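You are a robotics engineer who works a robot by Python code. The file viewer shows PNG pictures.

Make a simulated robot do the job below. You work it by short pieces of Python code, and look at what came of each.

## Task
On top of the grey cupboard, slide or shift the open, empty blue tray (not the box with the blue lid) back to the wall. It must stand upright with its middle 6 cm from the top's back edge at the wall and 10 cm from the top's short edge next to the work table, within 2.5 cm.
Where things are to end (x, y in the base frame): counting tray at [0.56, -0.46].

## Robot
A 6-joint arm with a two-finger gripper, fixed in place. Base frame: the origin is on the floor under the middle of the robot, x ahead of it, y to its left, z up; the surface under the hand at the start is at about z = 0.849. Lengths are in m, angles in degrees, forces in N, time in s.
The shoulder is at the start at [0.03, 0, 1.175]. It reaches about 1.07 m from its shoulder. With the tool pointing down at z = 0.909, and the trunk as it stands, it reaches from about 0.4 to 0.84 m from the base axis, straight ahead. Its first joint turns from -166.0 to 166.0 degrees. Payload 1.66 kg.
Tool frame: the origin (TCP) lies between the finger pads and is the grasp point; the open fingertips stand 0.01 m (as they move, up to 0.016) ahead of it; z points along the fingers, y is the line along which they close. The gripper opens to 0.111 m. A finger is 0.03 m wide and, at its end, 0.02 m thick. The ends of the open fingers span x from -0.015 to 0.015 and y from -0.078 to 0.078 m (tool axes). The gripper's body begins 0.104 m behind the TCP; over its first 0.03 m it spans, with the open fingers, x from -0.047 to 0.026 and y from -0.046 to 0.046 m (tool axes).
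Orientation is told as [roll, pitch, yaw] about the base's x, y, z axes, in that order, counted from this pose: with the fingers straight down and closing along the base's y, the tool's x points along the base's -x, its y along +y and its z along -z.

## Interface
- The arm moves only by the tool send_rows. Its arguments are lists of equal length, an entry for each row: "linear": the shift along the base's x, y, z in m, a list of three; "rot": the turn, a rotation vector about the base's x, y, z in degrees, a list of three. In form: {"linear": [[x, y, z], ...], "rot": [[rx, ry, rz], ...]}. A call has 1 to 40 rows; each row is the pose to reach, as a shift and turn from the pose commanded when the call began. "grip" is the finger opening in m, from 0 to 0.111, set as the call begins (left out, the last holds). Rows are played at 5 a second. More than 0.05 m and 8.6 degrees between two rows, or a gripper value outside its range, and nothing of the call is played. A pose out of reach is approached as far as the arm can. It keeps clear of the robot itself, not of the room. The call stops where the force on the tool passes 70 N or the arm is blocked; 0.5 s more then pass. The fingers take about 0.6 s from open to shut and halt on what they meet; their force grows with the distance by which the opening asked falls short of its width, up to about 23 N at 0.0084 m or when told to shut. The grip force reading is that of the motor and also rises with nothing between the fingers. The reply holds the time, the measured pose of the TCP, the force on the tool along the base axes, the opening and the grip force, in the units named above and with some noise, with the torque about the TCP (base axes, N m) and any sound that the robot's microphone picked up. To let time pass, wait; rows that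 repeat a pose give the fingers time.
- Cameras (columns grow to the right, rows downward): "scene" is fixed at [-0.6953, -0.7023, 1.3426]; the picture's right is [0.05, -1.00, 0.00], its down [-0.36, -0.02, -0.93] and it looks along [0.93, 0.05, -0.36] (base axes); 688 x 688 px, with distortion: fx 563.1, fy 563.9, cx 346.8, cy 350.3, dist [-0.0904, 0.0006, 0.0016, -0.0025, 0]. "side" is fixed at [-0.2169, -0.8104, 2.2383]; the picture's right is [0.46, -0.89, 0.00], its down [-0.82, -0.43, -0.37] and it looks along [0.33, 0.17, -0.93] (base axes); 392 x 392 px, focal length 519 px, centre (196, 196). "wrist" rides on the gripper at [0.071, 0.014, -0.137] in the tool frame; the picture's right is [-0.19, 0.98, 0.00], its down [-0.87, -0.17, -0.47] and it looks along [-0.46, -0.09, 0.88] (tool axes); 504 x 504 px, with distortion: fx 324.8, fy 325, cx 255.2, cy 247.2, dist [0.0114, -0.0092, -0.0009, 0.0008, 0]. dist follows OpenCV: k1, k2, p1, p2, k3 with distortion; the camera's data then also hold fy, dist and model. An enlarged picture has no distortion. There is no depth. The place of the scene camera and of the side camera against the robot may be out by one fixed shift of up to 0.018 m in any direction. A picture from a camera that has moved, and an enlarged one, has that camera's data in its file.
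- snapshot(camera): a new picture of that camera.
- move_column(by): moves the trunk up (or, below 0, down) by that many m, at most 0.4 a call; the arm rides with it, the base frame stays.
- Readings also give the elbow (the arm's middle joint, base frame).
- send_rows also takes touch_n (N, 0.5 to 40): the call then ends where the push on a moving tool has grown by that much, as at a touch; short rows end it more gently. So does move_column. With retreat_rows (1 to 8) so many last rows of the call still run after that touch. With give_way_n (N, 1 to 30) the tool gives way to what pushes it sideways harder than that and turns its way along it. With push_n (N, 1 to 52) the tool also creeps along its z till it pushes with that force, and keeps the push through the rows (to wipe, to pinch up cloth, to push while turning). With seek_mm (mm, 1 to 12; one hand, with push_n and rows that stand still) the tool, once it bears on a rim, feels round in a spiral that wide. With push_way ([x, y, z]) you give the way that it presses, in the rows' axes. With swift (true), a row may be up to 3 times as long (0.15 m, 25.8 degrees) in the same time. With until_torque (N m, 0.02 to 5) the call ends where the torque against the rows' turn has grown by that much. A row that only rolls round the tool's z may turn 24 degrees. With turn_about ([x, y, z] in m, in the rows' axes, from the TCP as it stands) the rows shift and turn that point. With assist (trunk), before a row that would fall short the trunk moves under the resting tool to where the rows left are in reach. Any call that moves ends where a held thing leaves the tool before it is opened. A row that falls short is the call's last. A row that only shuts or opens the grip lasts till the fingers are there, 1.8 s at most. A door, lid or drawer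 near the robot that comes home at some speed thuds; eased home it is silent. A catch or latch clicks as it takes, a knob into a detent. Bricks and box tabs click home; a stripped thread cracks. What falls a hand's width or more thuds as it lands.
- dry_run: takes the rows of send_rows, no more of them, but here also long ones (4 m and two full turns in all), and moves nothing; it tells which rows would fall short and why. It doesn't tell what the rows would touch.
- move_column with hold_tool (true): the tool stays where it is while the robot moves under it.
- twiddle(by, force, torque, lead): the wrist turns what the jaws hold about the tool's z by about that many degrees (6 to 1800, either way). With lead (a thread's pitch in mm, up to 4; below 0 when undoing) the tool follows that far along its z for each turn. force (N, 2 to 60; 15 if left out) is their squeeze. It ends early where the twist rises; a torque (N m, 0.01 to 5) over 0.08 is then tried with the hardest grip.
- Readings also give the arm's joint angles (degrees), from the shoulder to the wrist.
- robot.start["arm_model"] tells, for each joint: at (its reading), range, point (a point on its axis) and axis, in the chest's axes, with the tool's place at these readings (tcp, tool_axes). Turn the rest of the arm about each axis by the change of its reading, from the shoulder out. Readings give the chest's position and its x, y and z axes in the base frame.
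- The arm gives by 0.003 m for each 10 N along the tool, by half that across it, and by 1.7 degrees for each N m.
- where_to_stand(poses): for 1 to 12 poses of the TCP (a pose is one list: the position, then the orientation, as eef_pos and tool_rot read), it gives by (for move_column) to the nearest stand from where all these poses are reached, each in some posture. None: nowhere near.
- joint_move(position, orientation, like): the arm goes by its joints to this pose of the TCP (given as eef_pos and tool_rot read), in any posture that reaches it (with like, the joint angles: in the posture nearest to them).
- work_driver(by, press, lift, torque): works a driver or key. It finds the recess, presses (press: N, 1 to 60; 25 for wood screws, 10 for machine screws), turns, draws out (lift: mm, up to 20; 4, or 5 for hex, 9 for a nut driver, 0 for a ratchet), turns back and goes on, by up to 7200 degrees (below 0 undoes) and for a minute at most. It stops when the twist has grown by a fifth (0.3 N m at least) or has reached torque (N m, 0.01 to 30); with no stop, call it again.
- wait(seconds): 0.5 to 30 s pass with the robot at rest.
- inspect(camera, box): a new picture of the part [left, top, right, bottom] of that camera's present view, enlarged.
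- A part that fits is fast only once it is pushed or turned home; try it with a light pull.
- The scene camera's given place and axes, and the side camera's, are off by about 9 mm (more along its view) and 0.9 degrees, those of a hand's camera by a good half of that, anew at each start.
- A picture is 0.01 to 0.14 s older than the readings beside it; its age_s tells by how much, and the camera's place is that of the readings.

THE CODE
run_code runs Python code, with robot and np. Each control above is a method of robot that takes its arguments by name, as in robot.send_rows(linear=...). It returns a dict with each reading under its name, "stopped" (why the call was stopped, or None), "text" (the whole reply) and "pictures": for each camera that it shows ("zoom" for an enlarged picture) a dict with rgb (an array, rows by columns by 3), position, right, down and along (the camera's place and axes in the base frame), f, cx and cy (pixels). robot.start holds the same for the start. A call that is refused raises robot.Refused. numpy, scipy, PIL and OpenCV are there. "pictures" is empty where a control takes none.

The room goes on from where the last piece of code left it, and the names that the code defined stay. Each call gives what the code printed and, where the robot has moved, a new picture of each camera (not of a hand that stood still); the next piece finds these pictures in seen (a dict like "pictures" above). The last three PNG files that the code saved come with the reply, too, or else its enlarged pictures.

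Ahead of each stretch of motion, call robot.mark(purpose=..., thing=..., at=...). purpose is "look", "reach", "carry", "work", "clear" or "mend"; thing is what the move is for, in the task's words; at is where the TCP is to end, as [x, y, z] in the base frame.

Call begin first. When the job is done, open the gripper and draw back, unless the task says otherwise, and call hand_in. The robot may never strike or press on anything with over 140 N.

Request:
begin()

```text
The code runs in /workdir/runs/start0.
time: 0.0
eef_pos: [0.0588, -0.3919, 1.1601]
tool_rot: [0.0, 0.0, 0.0]
wrist_force: [-0.5, 0.0, -0.6]
moment: [0.02, -0.02, -0.01]
finger_gap: 0.1107
grip_force: 0.1
joint angles: [85.9, -3.7, 0.0, 113.3, 0.0, 90.0, -85.9]
elbow: [0.0288, 0.0246, 1.5479]
trunk travel left (down, up): [-0.172, 0.418]
chest position: [0.0, 0.0005, 1.1746]
chest axes: [[1.0, 0.0002, 0.0], [-0.0002, 1.0, 0.0], [0.0, 0.0, 1.0]]
at 0 s; pictures: scene, wrist, side
```

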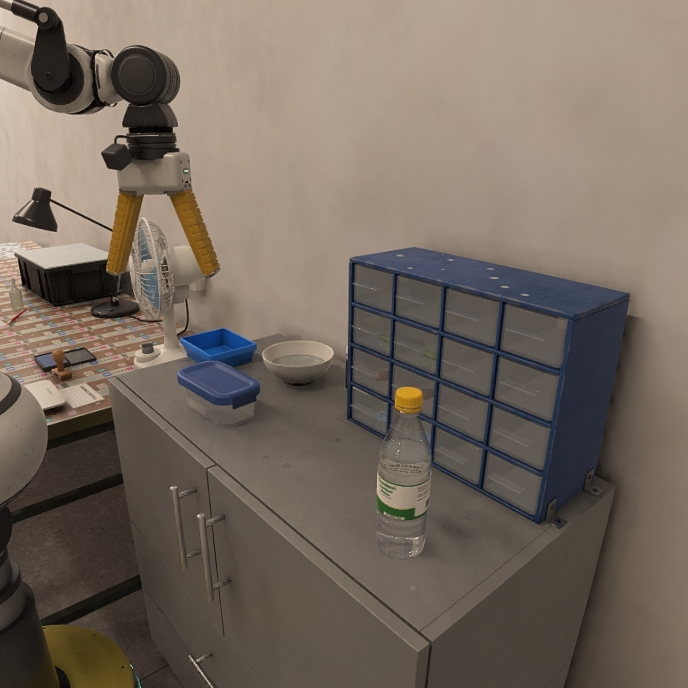

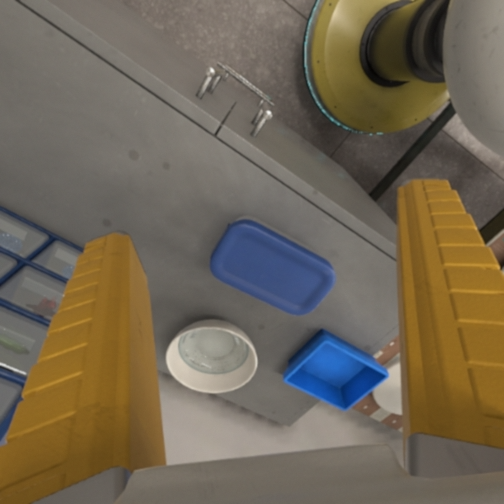

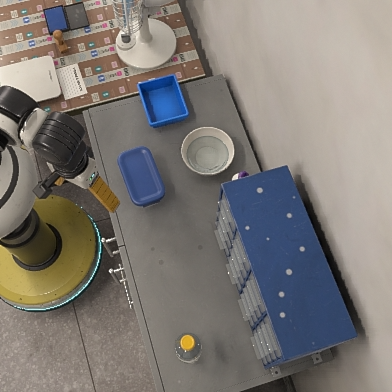

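```python
import cv2
from PIL import Image
print(robot.start.keys())
for k,v in robot.start['pictures'].items():
    print(k,{a:b for a,b in v.items() if a!='rgb'})
print(robot.start['arm_model'])
z1=robot.inspect(camera='side',box=[120,50,260,190])
z2=robot.inspect(camera='scene',box=[160,270,350,460])
z3=robot.inspect(camera='wrist',box=[240,280,420,460])
for z in (z1,z2,z3):
    print({a:b for a,b in z['pictures']['zoom'].items() if a!='rgb'}, z['pictures']['zoom']['rgb'].shape)
```

```text
dict_keys(['stopped', 'text', 'time', 'eef_pos', 'tool_rot', 'wrist_force', 'moment', 'finger_gap', 'grip_force', 'joint angles', 'elbow', 'trunk travel left (down, up)', 'chest position', 'chest axes', 'pictures', 'arm_model'])
scene {'position': array([-0.6953, -0.7023,  1.3426]), 'right': array([ 0.0543, -0.9985,  0.    ]), 'down': array([-0.3559, -0.0193, -0.9343]), 'along': array([ 0.9329,  0.0507, -0.3564]), 'f': 563.1, 'cx': 346.8, 'cy': 350.3, 'fy': 563.9, 'dist': array([-0.0904,  0.0006,  0.0016, -0.0025,  0.    ]), 'model': 'radial', 'age_s': 0.104}
wrist {'position': array([-0.0123, -0.3783,  1.2971]), 'right': array([ 1.898e-01,  9.819e-01, -7.000e-04]), 'down': array([ 0.8662, -0.1671,  0.4708]), 'along': array([ 0.4622, -0.0899, -0.8822]), 'f': 324.8, 'cx': 255.2, 'cy': 247.2, 'fy': 325.0, 'dist': array([ 0.0114, -0.0092, -0.0009,  0.0008,  0.    ]), 'model': 'radial', 'age_s': 0.029}
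side {'position': array([-0.2169, -0.8104,  2.2383]), 'right': array([ 0.4646, -0.8855,  0.    ]), 'down': array([-0.8229, -0.4318, -0.3693]), 'along': array([ 0.327 ,  0.1716, -0.9293]), 'f': 518.8, 'cx': 196.0, 'cy': 196.0, 'age_s': 0.048}
{'at': [85.91, -3.69, 0.0, 113.3, -0.01, 90.0, -85.92], 'range': [[-164.0, 164.0], [-52.0, 84.0], [0.0, 0.0], [28.0, 167.0], [-164.0, 164.0], [-115.0, 115.0], [-172.0, 172.0]], 'point': [[0.03, 0.0, -0.1675], [0.03, 0.0, 0.0], [0.0295, 0.0072, 0.1121], [0.0283, 0.024, 0.3736], [0.0509, -0.2926, 0.2369], [0.058, -0.3923, 0.2369], [0.058, -0.3923, 0.1719]], 'axis': [[0.0, 0.0, -1.0], [0.0, 0.0, 0.0], [0.0, 0.0, 0.0], [0.0, 0.0, 0.0], [0.0712, -0.9975, 0.0], [0.9975, 0.0712, -0.0001], [-0.0001, 0.0, -1.0]], 'slides': [False, False, False, False, False, False, False], 'tcp': [0.058, -0.3923, -0.013], 'tool_axes': [[-1.0, -0.0002, 0.0001], [-0.0002, 1.0, 0.0], [-0.0001, 0.0, -1.0]]}
{'position': array([-0.2169, -0.8104,  2.2383]), 'right': array([ 0.4646, -0.8855,  0.    ]), 'down': array([-0.8229, -0.4318, -0.3693]), 'along': array([ 0.327 ,  0.1716, -0.9293]), 'f': 1452.6, 'cx': 212.8, 'cy': 408.8, 'age_s': 0.048} (392, 392, 3)
{'position': array([-0.6953, -0.7023,  1.3426]), 'right': array([ 0.0543, -0.9985,  0.    ]), 'down': array([-0.3559, -0.0193, -0.9343]), 'along': array([ 0.9329,  0.0507, -0.3564]), 'f': 2017.7, 'cx': 676.1, 'cy': 290.9, 'age_s': 0.104} (688, 688, 3)
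{'position': array([-0.0123, -0.3783,  1.2971]), 'right': array([ 1.898e-01,  9.819e-01, -7.000e-04]), 'down': array([ 0.8662, -0.1671,  0.4708]), 'along': array([ 0.4622, -0.0899, -0.8822]), 'f': 911.3, 'cx': 43.0, 'cy': -92.0, 'age_s': 0.029} (504, 504, 3)
at 0 s; pictures: 002_zoom.png, 003_zoom.png, 004_zoom.png
```

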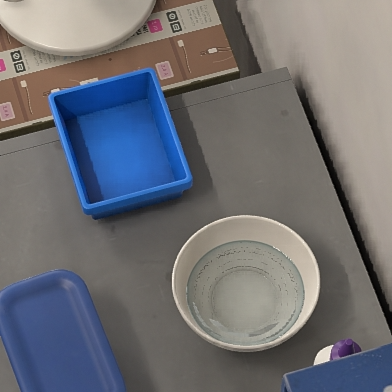

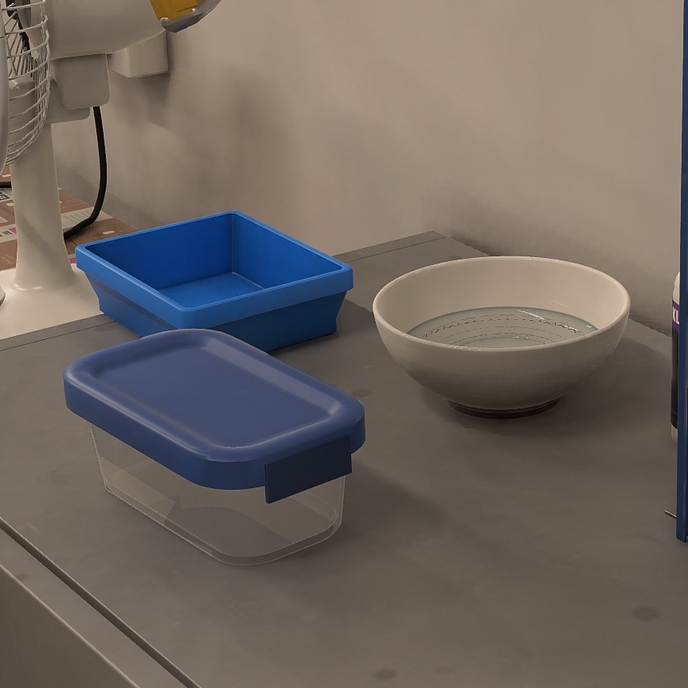

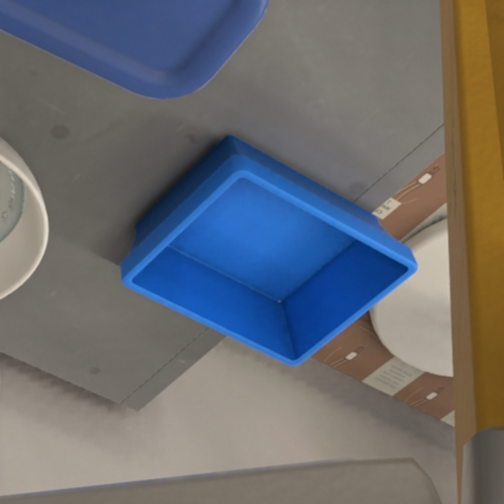

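```python
S,C,W=[z['pictures']['zoom'] for z in (z1,z2,z3)]
P0=robot.start['pictures']
def ray(c,u,v):
    if 'dist' in c:
        K=np.array([[c['f'],0,c['cx']],[0,c.get('fy',c['f']),c['cy']],[0,0,1]])
        x,y=cv2.undistortPoints(np.array([[[u,v]]],float),K,np.array(c['dist'])).ravel()
    else: x,y=(u-c['cx'])/c['f'],(v-c['cy'])/c['f']
    d=c['along']+x*c['right']+y*c['down']; return np.array(c['position']),d/np.linalg.norm(d)
def tri(*obs):
    A=np.zeros((3,3));b=np.zeros(3);rs=[ray(*o) for o in obs]
    for p,d in rs:
        M=np.eye(3)-np.outer(d,d);A+=M;b+=M@p
    X=np.linalg.solve(A,b)
    return X.round(4),[round(float(np.linalg.norm(np.cross(X-p,d))),4) for p,d in rs]
def onz(c,u,v,z):
    p,d=ray(c,u,v);return (p+d*(z-p[2])/d[2]).round(4)
def proj(c,X):
    d=np.array(X)-c['position'];x,y=d@c['right']/(d@c['along']),d@c['down']/(d@c['along'])
    if 'dist' in c:
        k1,k2,p1,p2,k3=c['dist'];r=x*x+y*y;s=1+k1*r+k2*r*r
        x,y=x*s+2*p1*x*y+p2*(r+2*x*x),y*s+p1*(r+2*y*y)+2*p2*x*y
    return np.array([c['cx']+c['f']*x,c['cy']+c.get('fy',c['f'])*y])
pts={'A':[(49,95),(76,247),(417,266)],'B':[(153,68),(234,210),(295,364)],'C':[(192,182),(353,268),(122,281)],'D':[(84,210),(183,311),(241,170)],'K':[(288,68),(434,232),(138,410)]}
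for k,v in pts.items():
    o=[(c,*p) for c,p in zip((S,C,W),v)]
    X,e=tri(*o);print(k,X,e,[onz(*q,0.849 if k=='K' else 0.895) for q in o])
print('front corner',tri((P0['side'],84,110),(P0['scene'],107,378)),onz(P0['side'],84,110,.849),onz(P0['scene'],107,378,.849))
print('front near',onz(P0['scene'],431,642,.849),onz(P0['side'],157,391,.849))
print('back near',onz(P0['scene'],616,484,.849),onz(P0['side'],332,360,.849))
print('back edge',onz(S,385,320,.849),onz(W,0,353,.849))
for p in [(172,283),(320,280),(246,215),(246,351)]: print(onz(S,*p,.905))
print(tri((S,246,283),(C,502,303),(P0['wrist'],212,357)))
z4=robot.inspect(camera='side',box=[90,0,230,140])
z5=robot.inspect(camera='scene',box=[90,190,290,390])
```

```text
A [ 0.49   -0.2443  0.9077] [0.0048, 0.0112, 0.0089] [array([ 0.4984, -0.2337,  0.895 ]), array([ 0.536 , -0.2387,  0.895 ]), array([ 0.4952, -0.2357,  0.895 ])]
B [ 0.5756 -0.3243  0.904 ] [0.0035, 0.0111, 0.0091] [array([ 0.5817, -0.3172,  0.895 ]), array([ 0.6173, -0.323 ,  0.895 ]), array([ 0.5771, -0.3174,  0.895 ])]
C [ 0.4713 -0.4273  0.9031] [0.0026, 0.0105, 0.0083] [array([ 0.4748, -0.4225,  0.895 ]), array([ 0.5062, -0.4294,  0.895 ]), array([ 0.4736, -0.421 ,  0.895 ])]
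D [ 0.3864 -0.3448  0.9074] [0.0026, 0.0095, 0.0075] [array([ 0.3921, -0.3377,  0.895 ]), array([ 0.4259, -0.3418,  0.895 ]), array([ 0.3927, -0.3377,  0.895 ])]
K [ 0.6765 -0.4415  0.8556] [0.0037, 0.011, 0.0079] [array([ 0.6802, -0.436 ,  0.849 ]), array([ 0.7096, -0.4457,  0.849 ]), array([ 0.6777, -0.4356,  0.849 ])]
front corner (array([ 0.3573, -0.1297,  0.868 ]), [0.0047, 0.0047]) [ 0.3642 -0.1153  0.849 ] [ 0.3978 -0.1129  0.849 ]
front near [-0.2597 -0.7681  0.849 ] [-0.2393 -0.7117  0.849 ]
back near [ 0.0424 -1.0795  0.849 ] [ 0.0337 -1.0721  0.849 ]
back edge [ 0.4456 -0.6679  0.849 ] [ 0.5897 -0.5279  0.849 ]
[ 0.3555 -0.4629  0.905 ]
[ 0.4289 -0.5955  0.905 ]
[ 0.4609 -0.4938  0.905 ]
[ 0.323  -0.5647  0.905 ]
(array([ 0.386 , -0.5339,  0.9129]), [0.0024, 0.0105, 0.0097])
at 0 s; pictures: 005_zoom.png, 006_zoom.png
```

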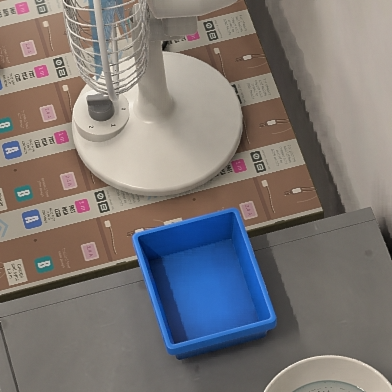

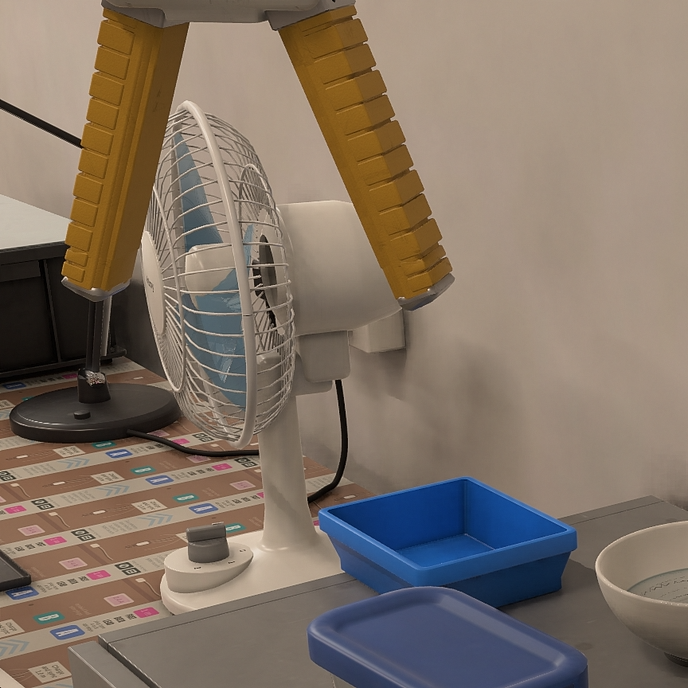

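```python
S2,C2=z4['pictures']['zoom'],z5['pictures']['zoom']
K=np.array([0.679,-0.436]);U=np.array([-0.712,-0.702]);V=np.array([-0.702,0.712])
def uv(X): return np.round([(X[:2]-K)@U,(X[:2]-K)@V,X[2]],4)
X,e=tri((S2,99,103),(C2,206,530));print('knob',X,e,uv(X))
for sp in [(103,94),(105,85),(100,70)]:
  for cp in [(236,230),(245,300),(250,380)]:
    X,e=tri((S2,*sp),(C2,*cp));print('cage',sp,cp,e,uv(X))
for k,v in pts.items():
    X,e=tri((S,*v[0]),(W,*v[2]));print(k,X,e,uv(X))
p0=np.array(robot.start['eef_pos'])
way=[[0.445,-0.288,0.97],[0.445,-0.288,0.885],[0.523,-0.421,0.885],[0.523,-0.421,0.97]]
print(robot.dry_run(linear=[list(np.array(w)-p0) for w in way],rot=[[0,0,45]]*4)['text'])
z6=robot.inspect(camera='scene',box=[175,310,265,380])
z7=robot.inspect(camera='scene',box=[0,0,300,300])
```

```text
knob [ 0.6772 -0.0838  0.8267] [0.0077, 0.0077] [-0.246   0.252   0.8267]
cage (103, 94) (236, 230) [0.0016, 0.0016] [-0.0396  0.2735  1.0985]
cage (103, 94) (245, 300) [0.0052, 0.0052] [-0.0798  0.2635  1.0442]
cage (103, 94) (250, 380) [0.0119, 0.0119] [-0.1316  0.2526  0.9757]
cage (105, 85) (236, 230) [0.0015, 0.0015] [-0.0512  0.2688  1.0961]
cage (105, 85) (245, 300) [0.0054, 0.0054] [-0.0924  0.2585  1.0412]
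cage (105, 85) (250, 380) [0.0122, 0.0122] [-0.1455  0.2471  0.9718]
cage (100, 70) (236, 230) [0.0025, 0.0025] [-0.0694  0.2655  1.0939]
cage (100, 70) (245, 300) [0.0097, 0.0097] [-0.1117  0.255   1.0383]
cage (100, 70) (250, 380) [0.0169, 0.0169] [-0.1663  0.2433  0.9679]
A [ 0.4997 -0.2335  0.892 ] [0.001, 0.001] [-0.0145  0.27    0.892 ]
B [ 0.584  -0.3162  0.8906] [0.0005, 0.0005] [-0.0165  0.152   0.8906]
C [ 0.4763 -0.4215  0.8924] [0.0003, 0.0003] [0.1341 0.1526 0.8924]
D [ 0.3919 -0.3379  0.8958] [0.0001, 0.0001] [0.1355 0.2714 0.8958]
K [ 0.6815 -0.4357  0.8467] [0.0003, 0.0003] [-0.002  -0.0015  0.8467]
every row is in reach
at 0 s; pictures: scene, wrist, side, 008_zoom.png, 009_zoom.png
```

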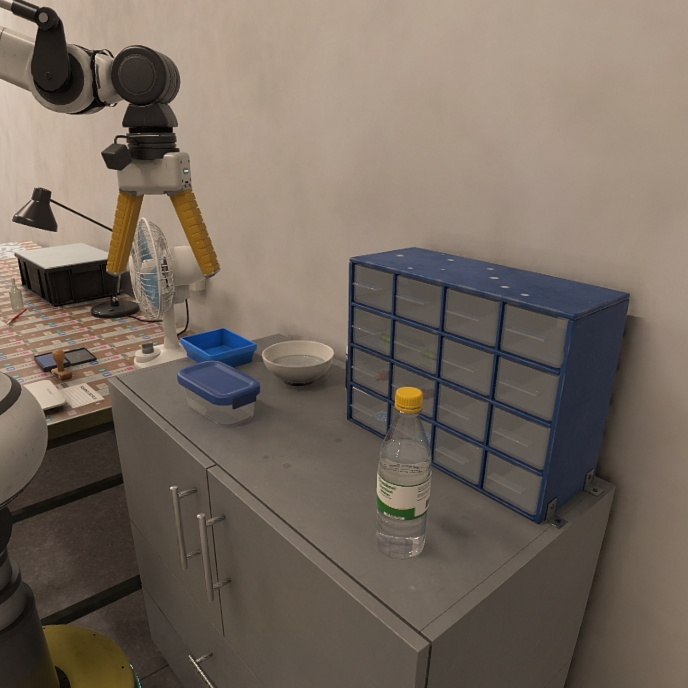

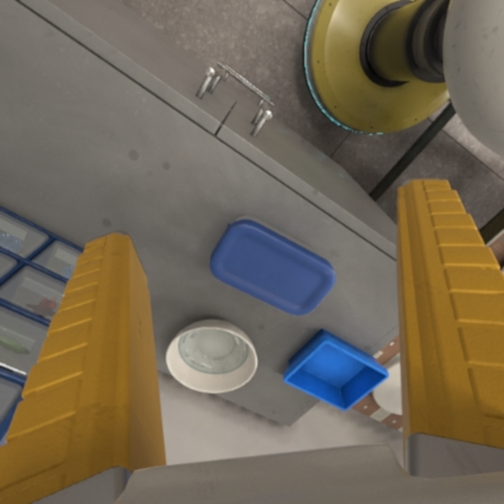

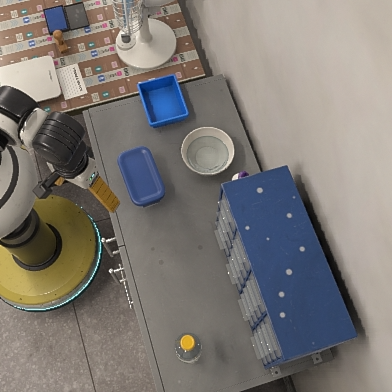

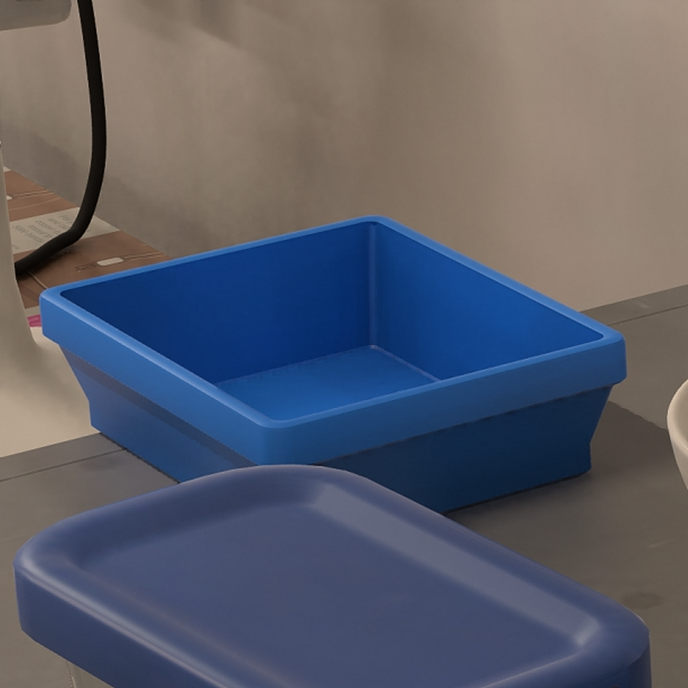

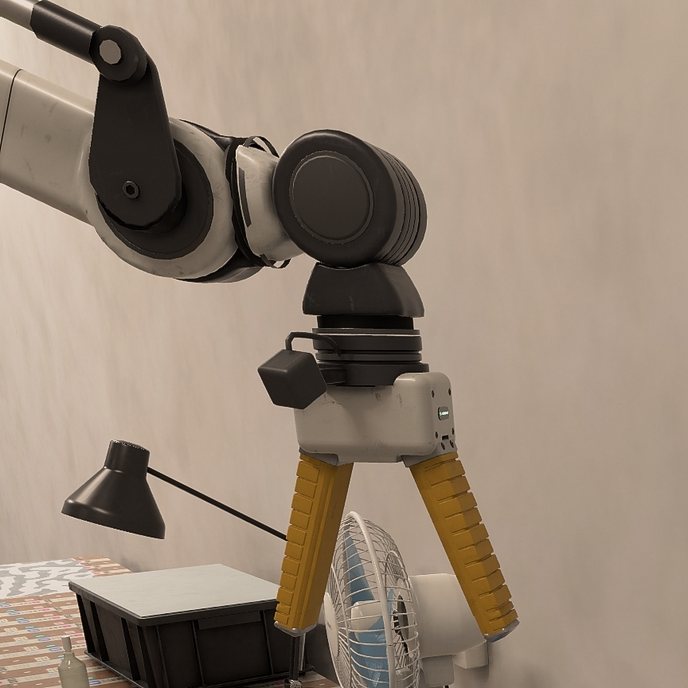

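```python
def ease(n):
    t=np.arange(1,n+1)/n; return t*t*(3-2*t)
pre=np.array([0.444,-0.288,0.945])
ctl=np.array([0.40,-0.30,1.12])
s=ease(20)
path=np.array([(1-t)**2*p0+2*t*(1-t)*ctl+t*t*pre for t in s])
lin=(path-p0).tolist(); rot=[[0,0,44.5*t] for t in s]
print(np.linalg.norm(np.diff(np.vstack([p0,path]),axis=0),axis=1).max())
d=robot.dry_run(linear=lin,rot=rot)['text'];print(d)
if 'every row' in d:
    robot.mark(purpose='reach',thing='open blue tray',at=pre.tolist())
    r=robot.send_rows(linear=lin,rot=rot,grip=0.045);print(r['text'])
    cmd=pre.copy()
```

```text
0.03778323754187188
every row is in reach
time: 4.4
eef_pos: [0.4428, -0.2887, 0.9465]
tool_rot: [0.0, 0.2, 44.3]
wrist_force: [0.5, 1.0, 0.5]
moment: [-0.03, -0.01, -0.02]
finger_gap: 0.0449
grip_force: 1.0
joint angles: [34.9, 34.4, 0.0, 146.2, 0.0, 90.1, -79.2]
elbow: [0.2038, -0.1194, 1.482]
joints allow a turn about the tool's z of: [250.0, -90.0]
trunk travel left (down, up): [-0.172, 0.418]
chest position: [0.0, 0.0005, 1.1746]
chest axes: [[1.0, 0.0, 0.0], [0.0, 1.0, 0.0], [0.0, 0.0, 1.0]]
at 4 s; pictures: scene, wrist, side
```

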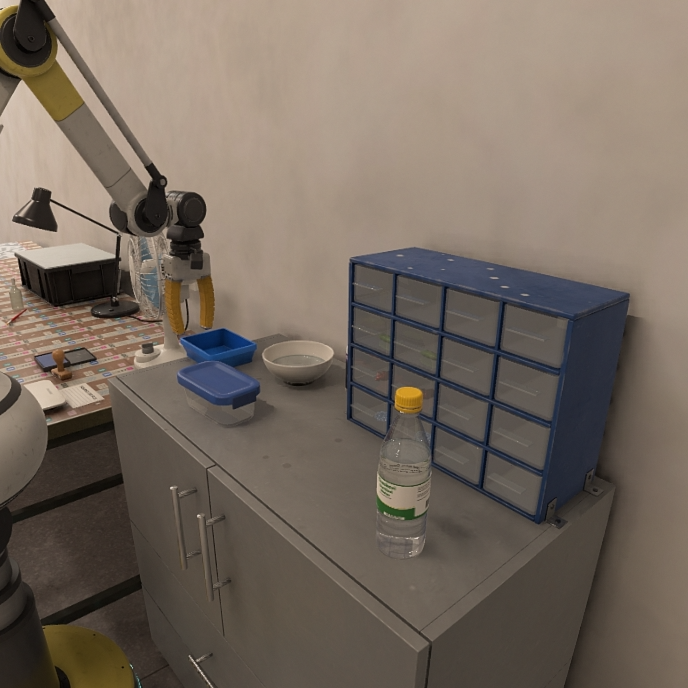

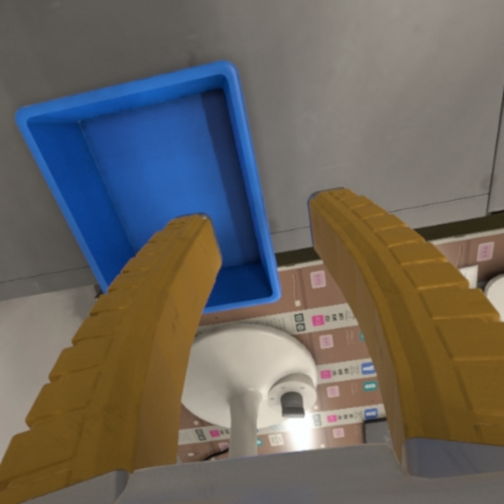

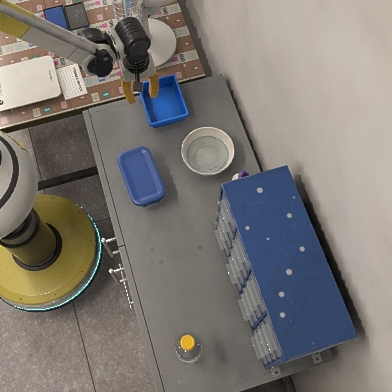

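```python
W1=seen['wrist']
for k,p in {'A':(280,301),'C':(16,111),'D':(233,60)}.items():
    X,e=tri((W1,*p),(W,*pts[k][2]));X2,e2=tri((W1,*p),(S,*pts[k][0]))
    print(k,X,e,uv(X),X2,e2,onz(W1,*p,0.894))
for p in [(0,299),(95,284),(290,251),(490,216)]: print(uv(onz(W1,*p,.849)))
print(uv(np.array(r['eef_pos'])))
z8=robot.inspect(camera='wrist',box=[0,30,330,360])
```

```text
A [ 0.4922 -0.2363  0.8976] [0.0003, 0.0003] [-0.0072  0.2733  0.8976] [ 0.5163 -0.2174  0.8591] [0.0015, 0.0015] [ 0.4944 -0.2342  0.894 ]
C [ 0.4642 -0.4207  0.9034] [0.0007, 0.0007] [0.1422 0.1617 0.9034] [ 0.4693 -0.4241  0.8998] [0.0027, 0.0027] [ 0.4689 -0.4263  0.894 ]
D [ 0.3844 -0.3396  0.9036] [0.0011, 0.0011] [0.1421 0.2754 0.9036] [ 0.3854 -0.3413  0.9079] [0.0013, 0.0013] [ 0.3846 -0.3413  0.894 ]
[0.0058 0.0264 0.849 ]
[0.0045 0.1162 0.849 ]
[0.0038 0.287  0.849 ]
[0.0041 0.4428 0.849 ]
[0.0648 0.2707 0.9465]
at 4 s; pictures: 014_zoom.png
```

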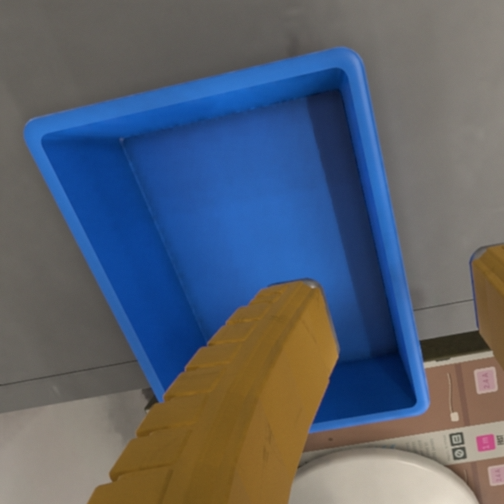

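```python
g=np.array([0.442,-0.291,0.891])
robot.mark(purpose='reach',thing='open blue tray',at=g.tolist())
s=ease(6)
r=robot.send_rows(linear=[((g-cmd)*t).tolist() for t in s],rot=[[0,0,0]]*6);print(r['text'])
cmd=g.copy()
if not r['stopped'] and np.linalg.norm(r['wrist_force'])<4:
    r=robot.send_rows(linear=[[0,0,0]],rot=[[0,0,0]],grip=0.0);print(r['text'])
z9=robot.inspect(camera='scene',box=[160,290,280,410])
```

```text
time: 6.0
eef_pos: [0.4412, -0.2922, 0.8917]
tool_rot: [0.0, 0.2, 44.3]
wrist_force: [0.1, -0.4, -0.1]
moment: [0.01, -0.01, -0.03]
finger_gap: 0.0449
grip_force: 1.1
joint angles: [35.4, 42.1, 0.0, 153.7, 0.0, 90.1, -79.6]
elbow: [0.235, -0.1453, 1.45]
joints allow a turn about the tool's z of: [250.0, -90.0]
trunk travel left (down, up): [-0.172, 0.418]
chest position: [-0.0002, 0.0005, 1.1746]
chest axes: [[1.0, 0.0, 0.0002], [0.0, 1.0, 0.0], [-0.0002, 0.0, 1.0]]
time: 7.2
eef_pos: [0.4415, -0.2917, 0.8934]
tool_rot: [-0.1, 0.2, 44.3]
wrist_force: [-0.7, 0.3, 1.3]
mean force: [-0.2, 0.27, 0.63]
moment: [-0.01, -0.01, -0.01]
finger_gap: 0.004
grip_force: 21.8
joint angles: [35.3, 42.0, 0.0, 153.6, 0.0, 90.0, -79.6]
elbow: [0.2374, -0.1479, 1.4524]
joints allow a turn about the tool's z of: [250.0, -90.0]
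trunk travel left (down, up): [-0.172, 0.418]
chest position: [-0.0001, 0.0006, 1.1746]
chest axes: [[1.0, 0.0, 0.0001], [0.0, 1.0, -0.0001], [-0.0001, 0.0001, 1.0]]
at 7 s; pictures: scene, wrist, side, 017_zoom.png
```

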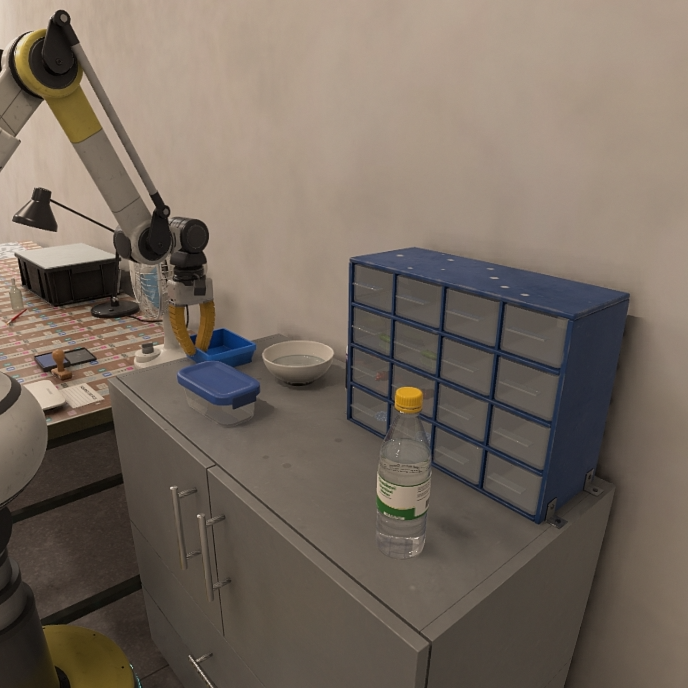

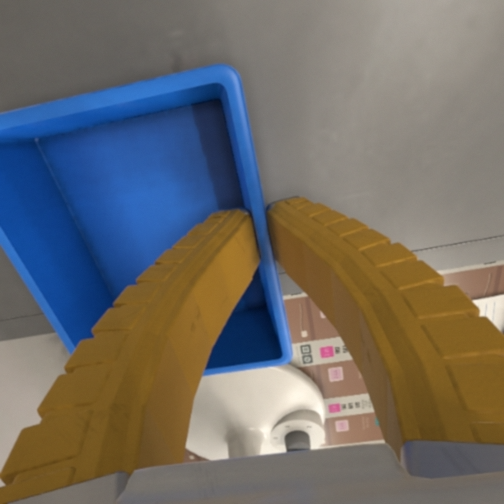

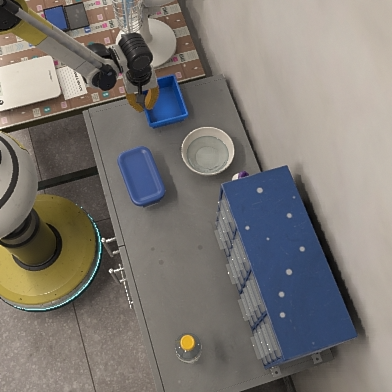

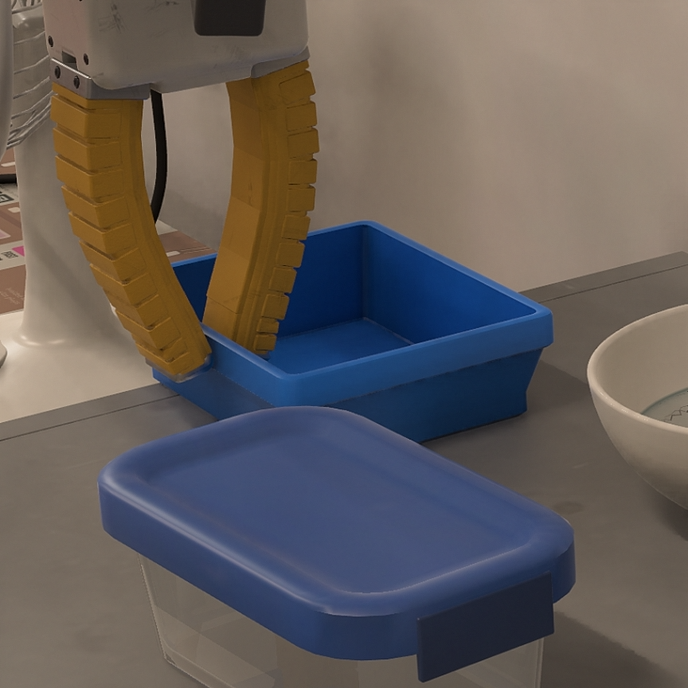

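```python
sh=np.array([0.081,-0.130,0.0])
robot.mark(purpose='carry',thing='open blue tray',at=(cmd+sh).tolist())
s=ease(14)
r=robot.send_rows(linear=[(sh*t).tolist() for t in s],rot=[[0,0,0]]*14);print(r['text'])
cmd=cmd+sh
za=robot.inspect(camera='side',box=[120,50,260,190])
zb=robot.inspect(camera='scene',box=[210,280,340,410])
```

```text
time: 10.3
eef_pos: [0.5225, -0.4216, 0.8949]
tool_rot: [0.0, 0.3, 44.3]
wrist_force: [-1.3, 0.6, 1.9]
moment: [-0.01, 0.0, 0.02]
finger_gap: 0.0045
grip_force: 21.9
joint angles: [40.6, 54.9, 0.0, 135.5, 0.0, 90.1, -84.8]
elbow: [0.261, -0.1963, 1.3899]
joints allow a turn about the tool's z of: [250.0, -80.0]
trunk travel left (down, up): [-0.172, 0.418]
chest position: [-0.0001, 0.0006, 1.1746]
chest axes: [[1.0, 0.0, 0.0001], [0.0, 1.0, -0.0001], [-0.0001, 0.0001, 1.0]]
at 10 s; pictures: scene, wrist, side, 020_zoom.png, 021_zoom.png
```

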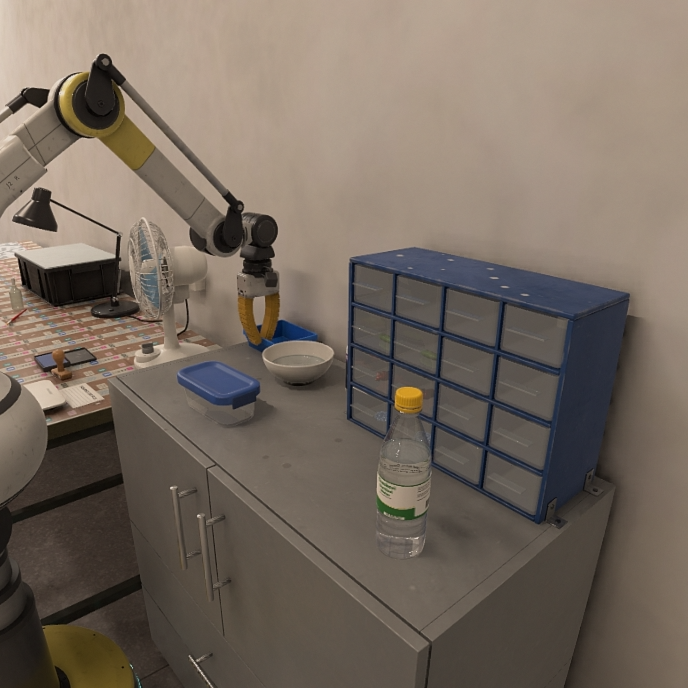

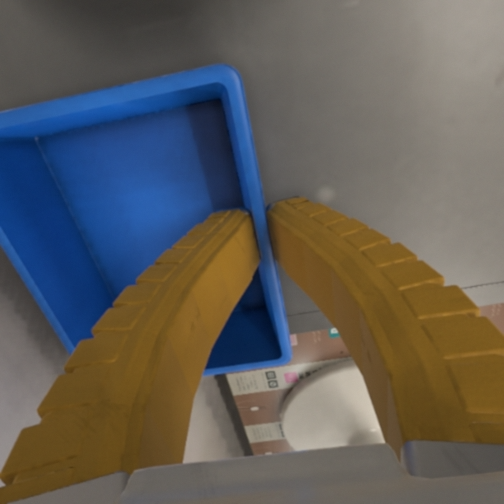

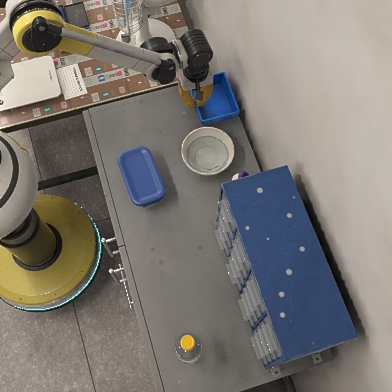

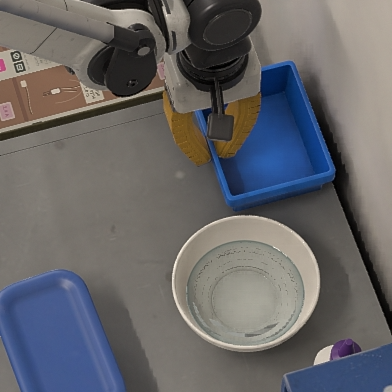

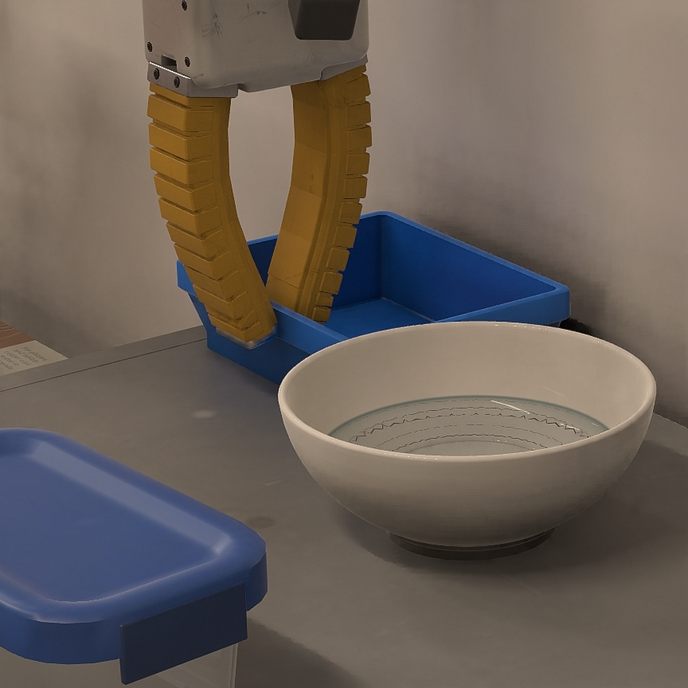

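```python
Sa=za['pictures']['zoom']
m=(onz(Sa,293,60,.899)+onz(Sa,228,203,.899))/2
print(m,uv(m))
if np.linalg.norm(m[:2]-[0.56,-0.46])<0.012:
    up=np.array([-0.09,0.04,0.17])
    robot.mark(purpose='clear',thing='open blue tray',at=(cmd+up).tolist())
    r=robot.send_rows(linear=[[0,0,0]],rot=[[0,0,0]],grip=0.045);print(r['finger_gap'],r['wrist_force'])
    c1=np.array([0,0,0.12])
    r=robot.send_rows(linear=[(2*t*(1-t)*c1+t*t*up).tolist() for t in ease(10)],rot=[[0,0,0]]*10);print(r['text'])
za=robot.inspect(camera='side',box=[120,50,260,190])
zb=robot.inspect(camera='scene',box=[210,280,340,410])
```

```text
[ 0.5639 -0.4594  0.899 ] [0.0984 0.0641 0.899 ]
0.0457 [-0.8, 0.2, 0.1]
time: 13.5
eef_pos: [0.4315, -0.3812, 1.0619]
tool_rot: [-0.1, 0.2, 44.3]
wrist_force: [-1.0, -0.2, 0.5]
moment: [0.05, -0.03, 0.0]
finger_gap: 0.0457
grip_force: 2.0
joint angles: [43.6, 27.0, 0.0, 124.7, 0.0, 90.0, -87.8]
elbow: [0.1539, -0.115, 1.5059]
joints allow a turn about the tool's z of: [260.0, -80.0]
trunk travel left (down, up): [-0.172, 0.418]
chest position: [0.0, 0.0004, 1.1746]
chest axes: [[1.0, 0.0, 0.0], [0.0, 1.0, 0.0001], [0.0, -0.0001, 1.0]]
at 14 s; pictures: scene, wrist, side, 025_zoom.png, 026_zoom.png
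```

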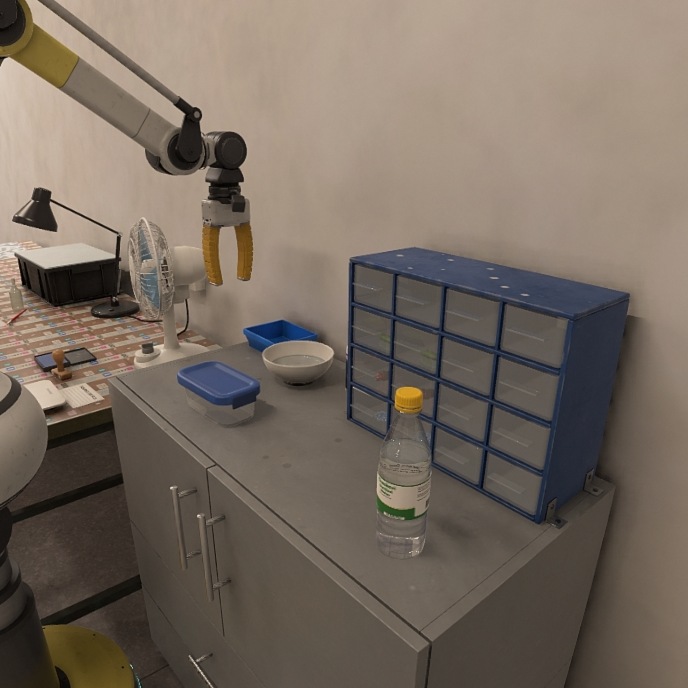

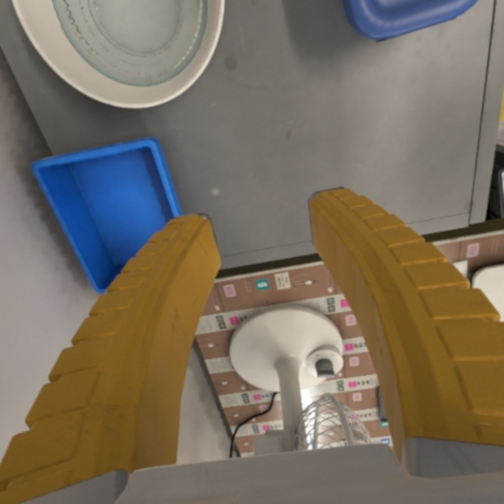

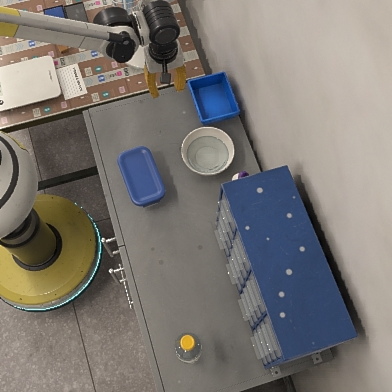

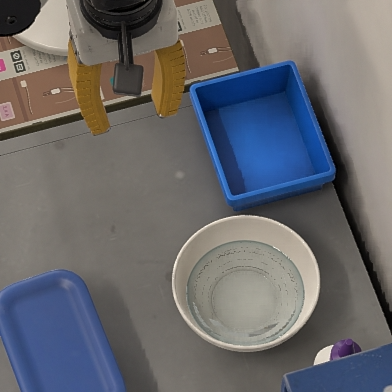

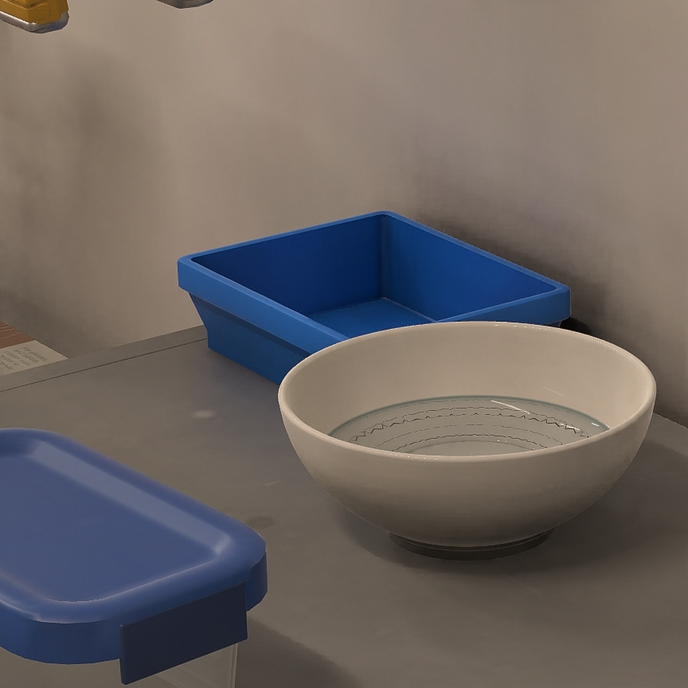

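Request:
hand_in()

```text
Handed in.
```

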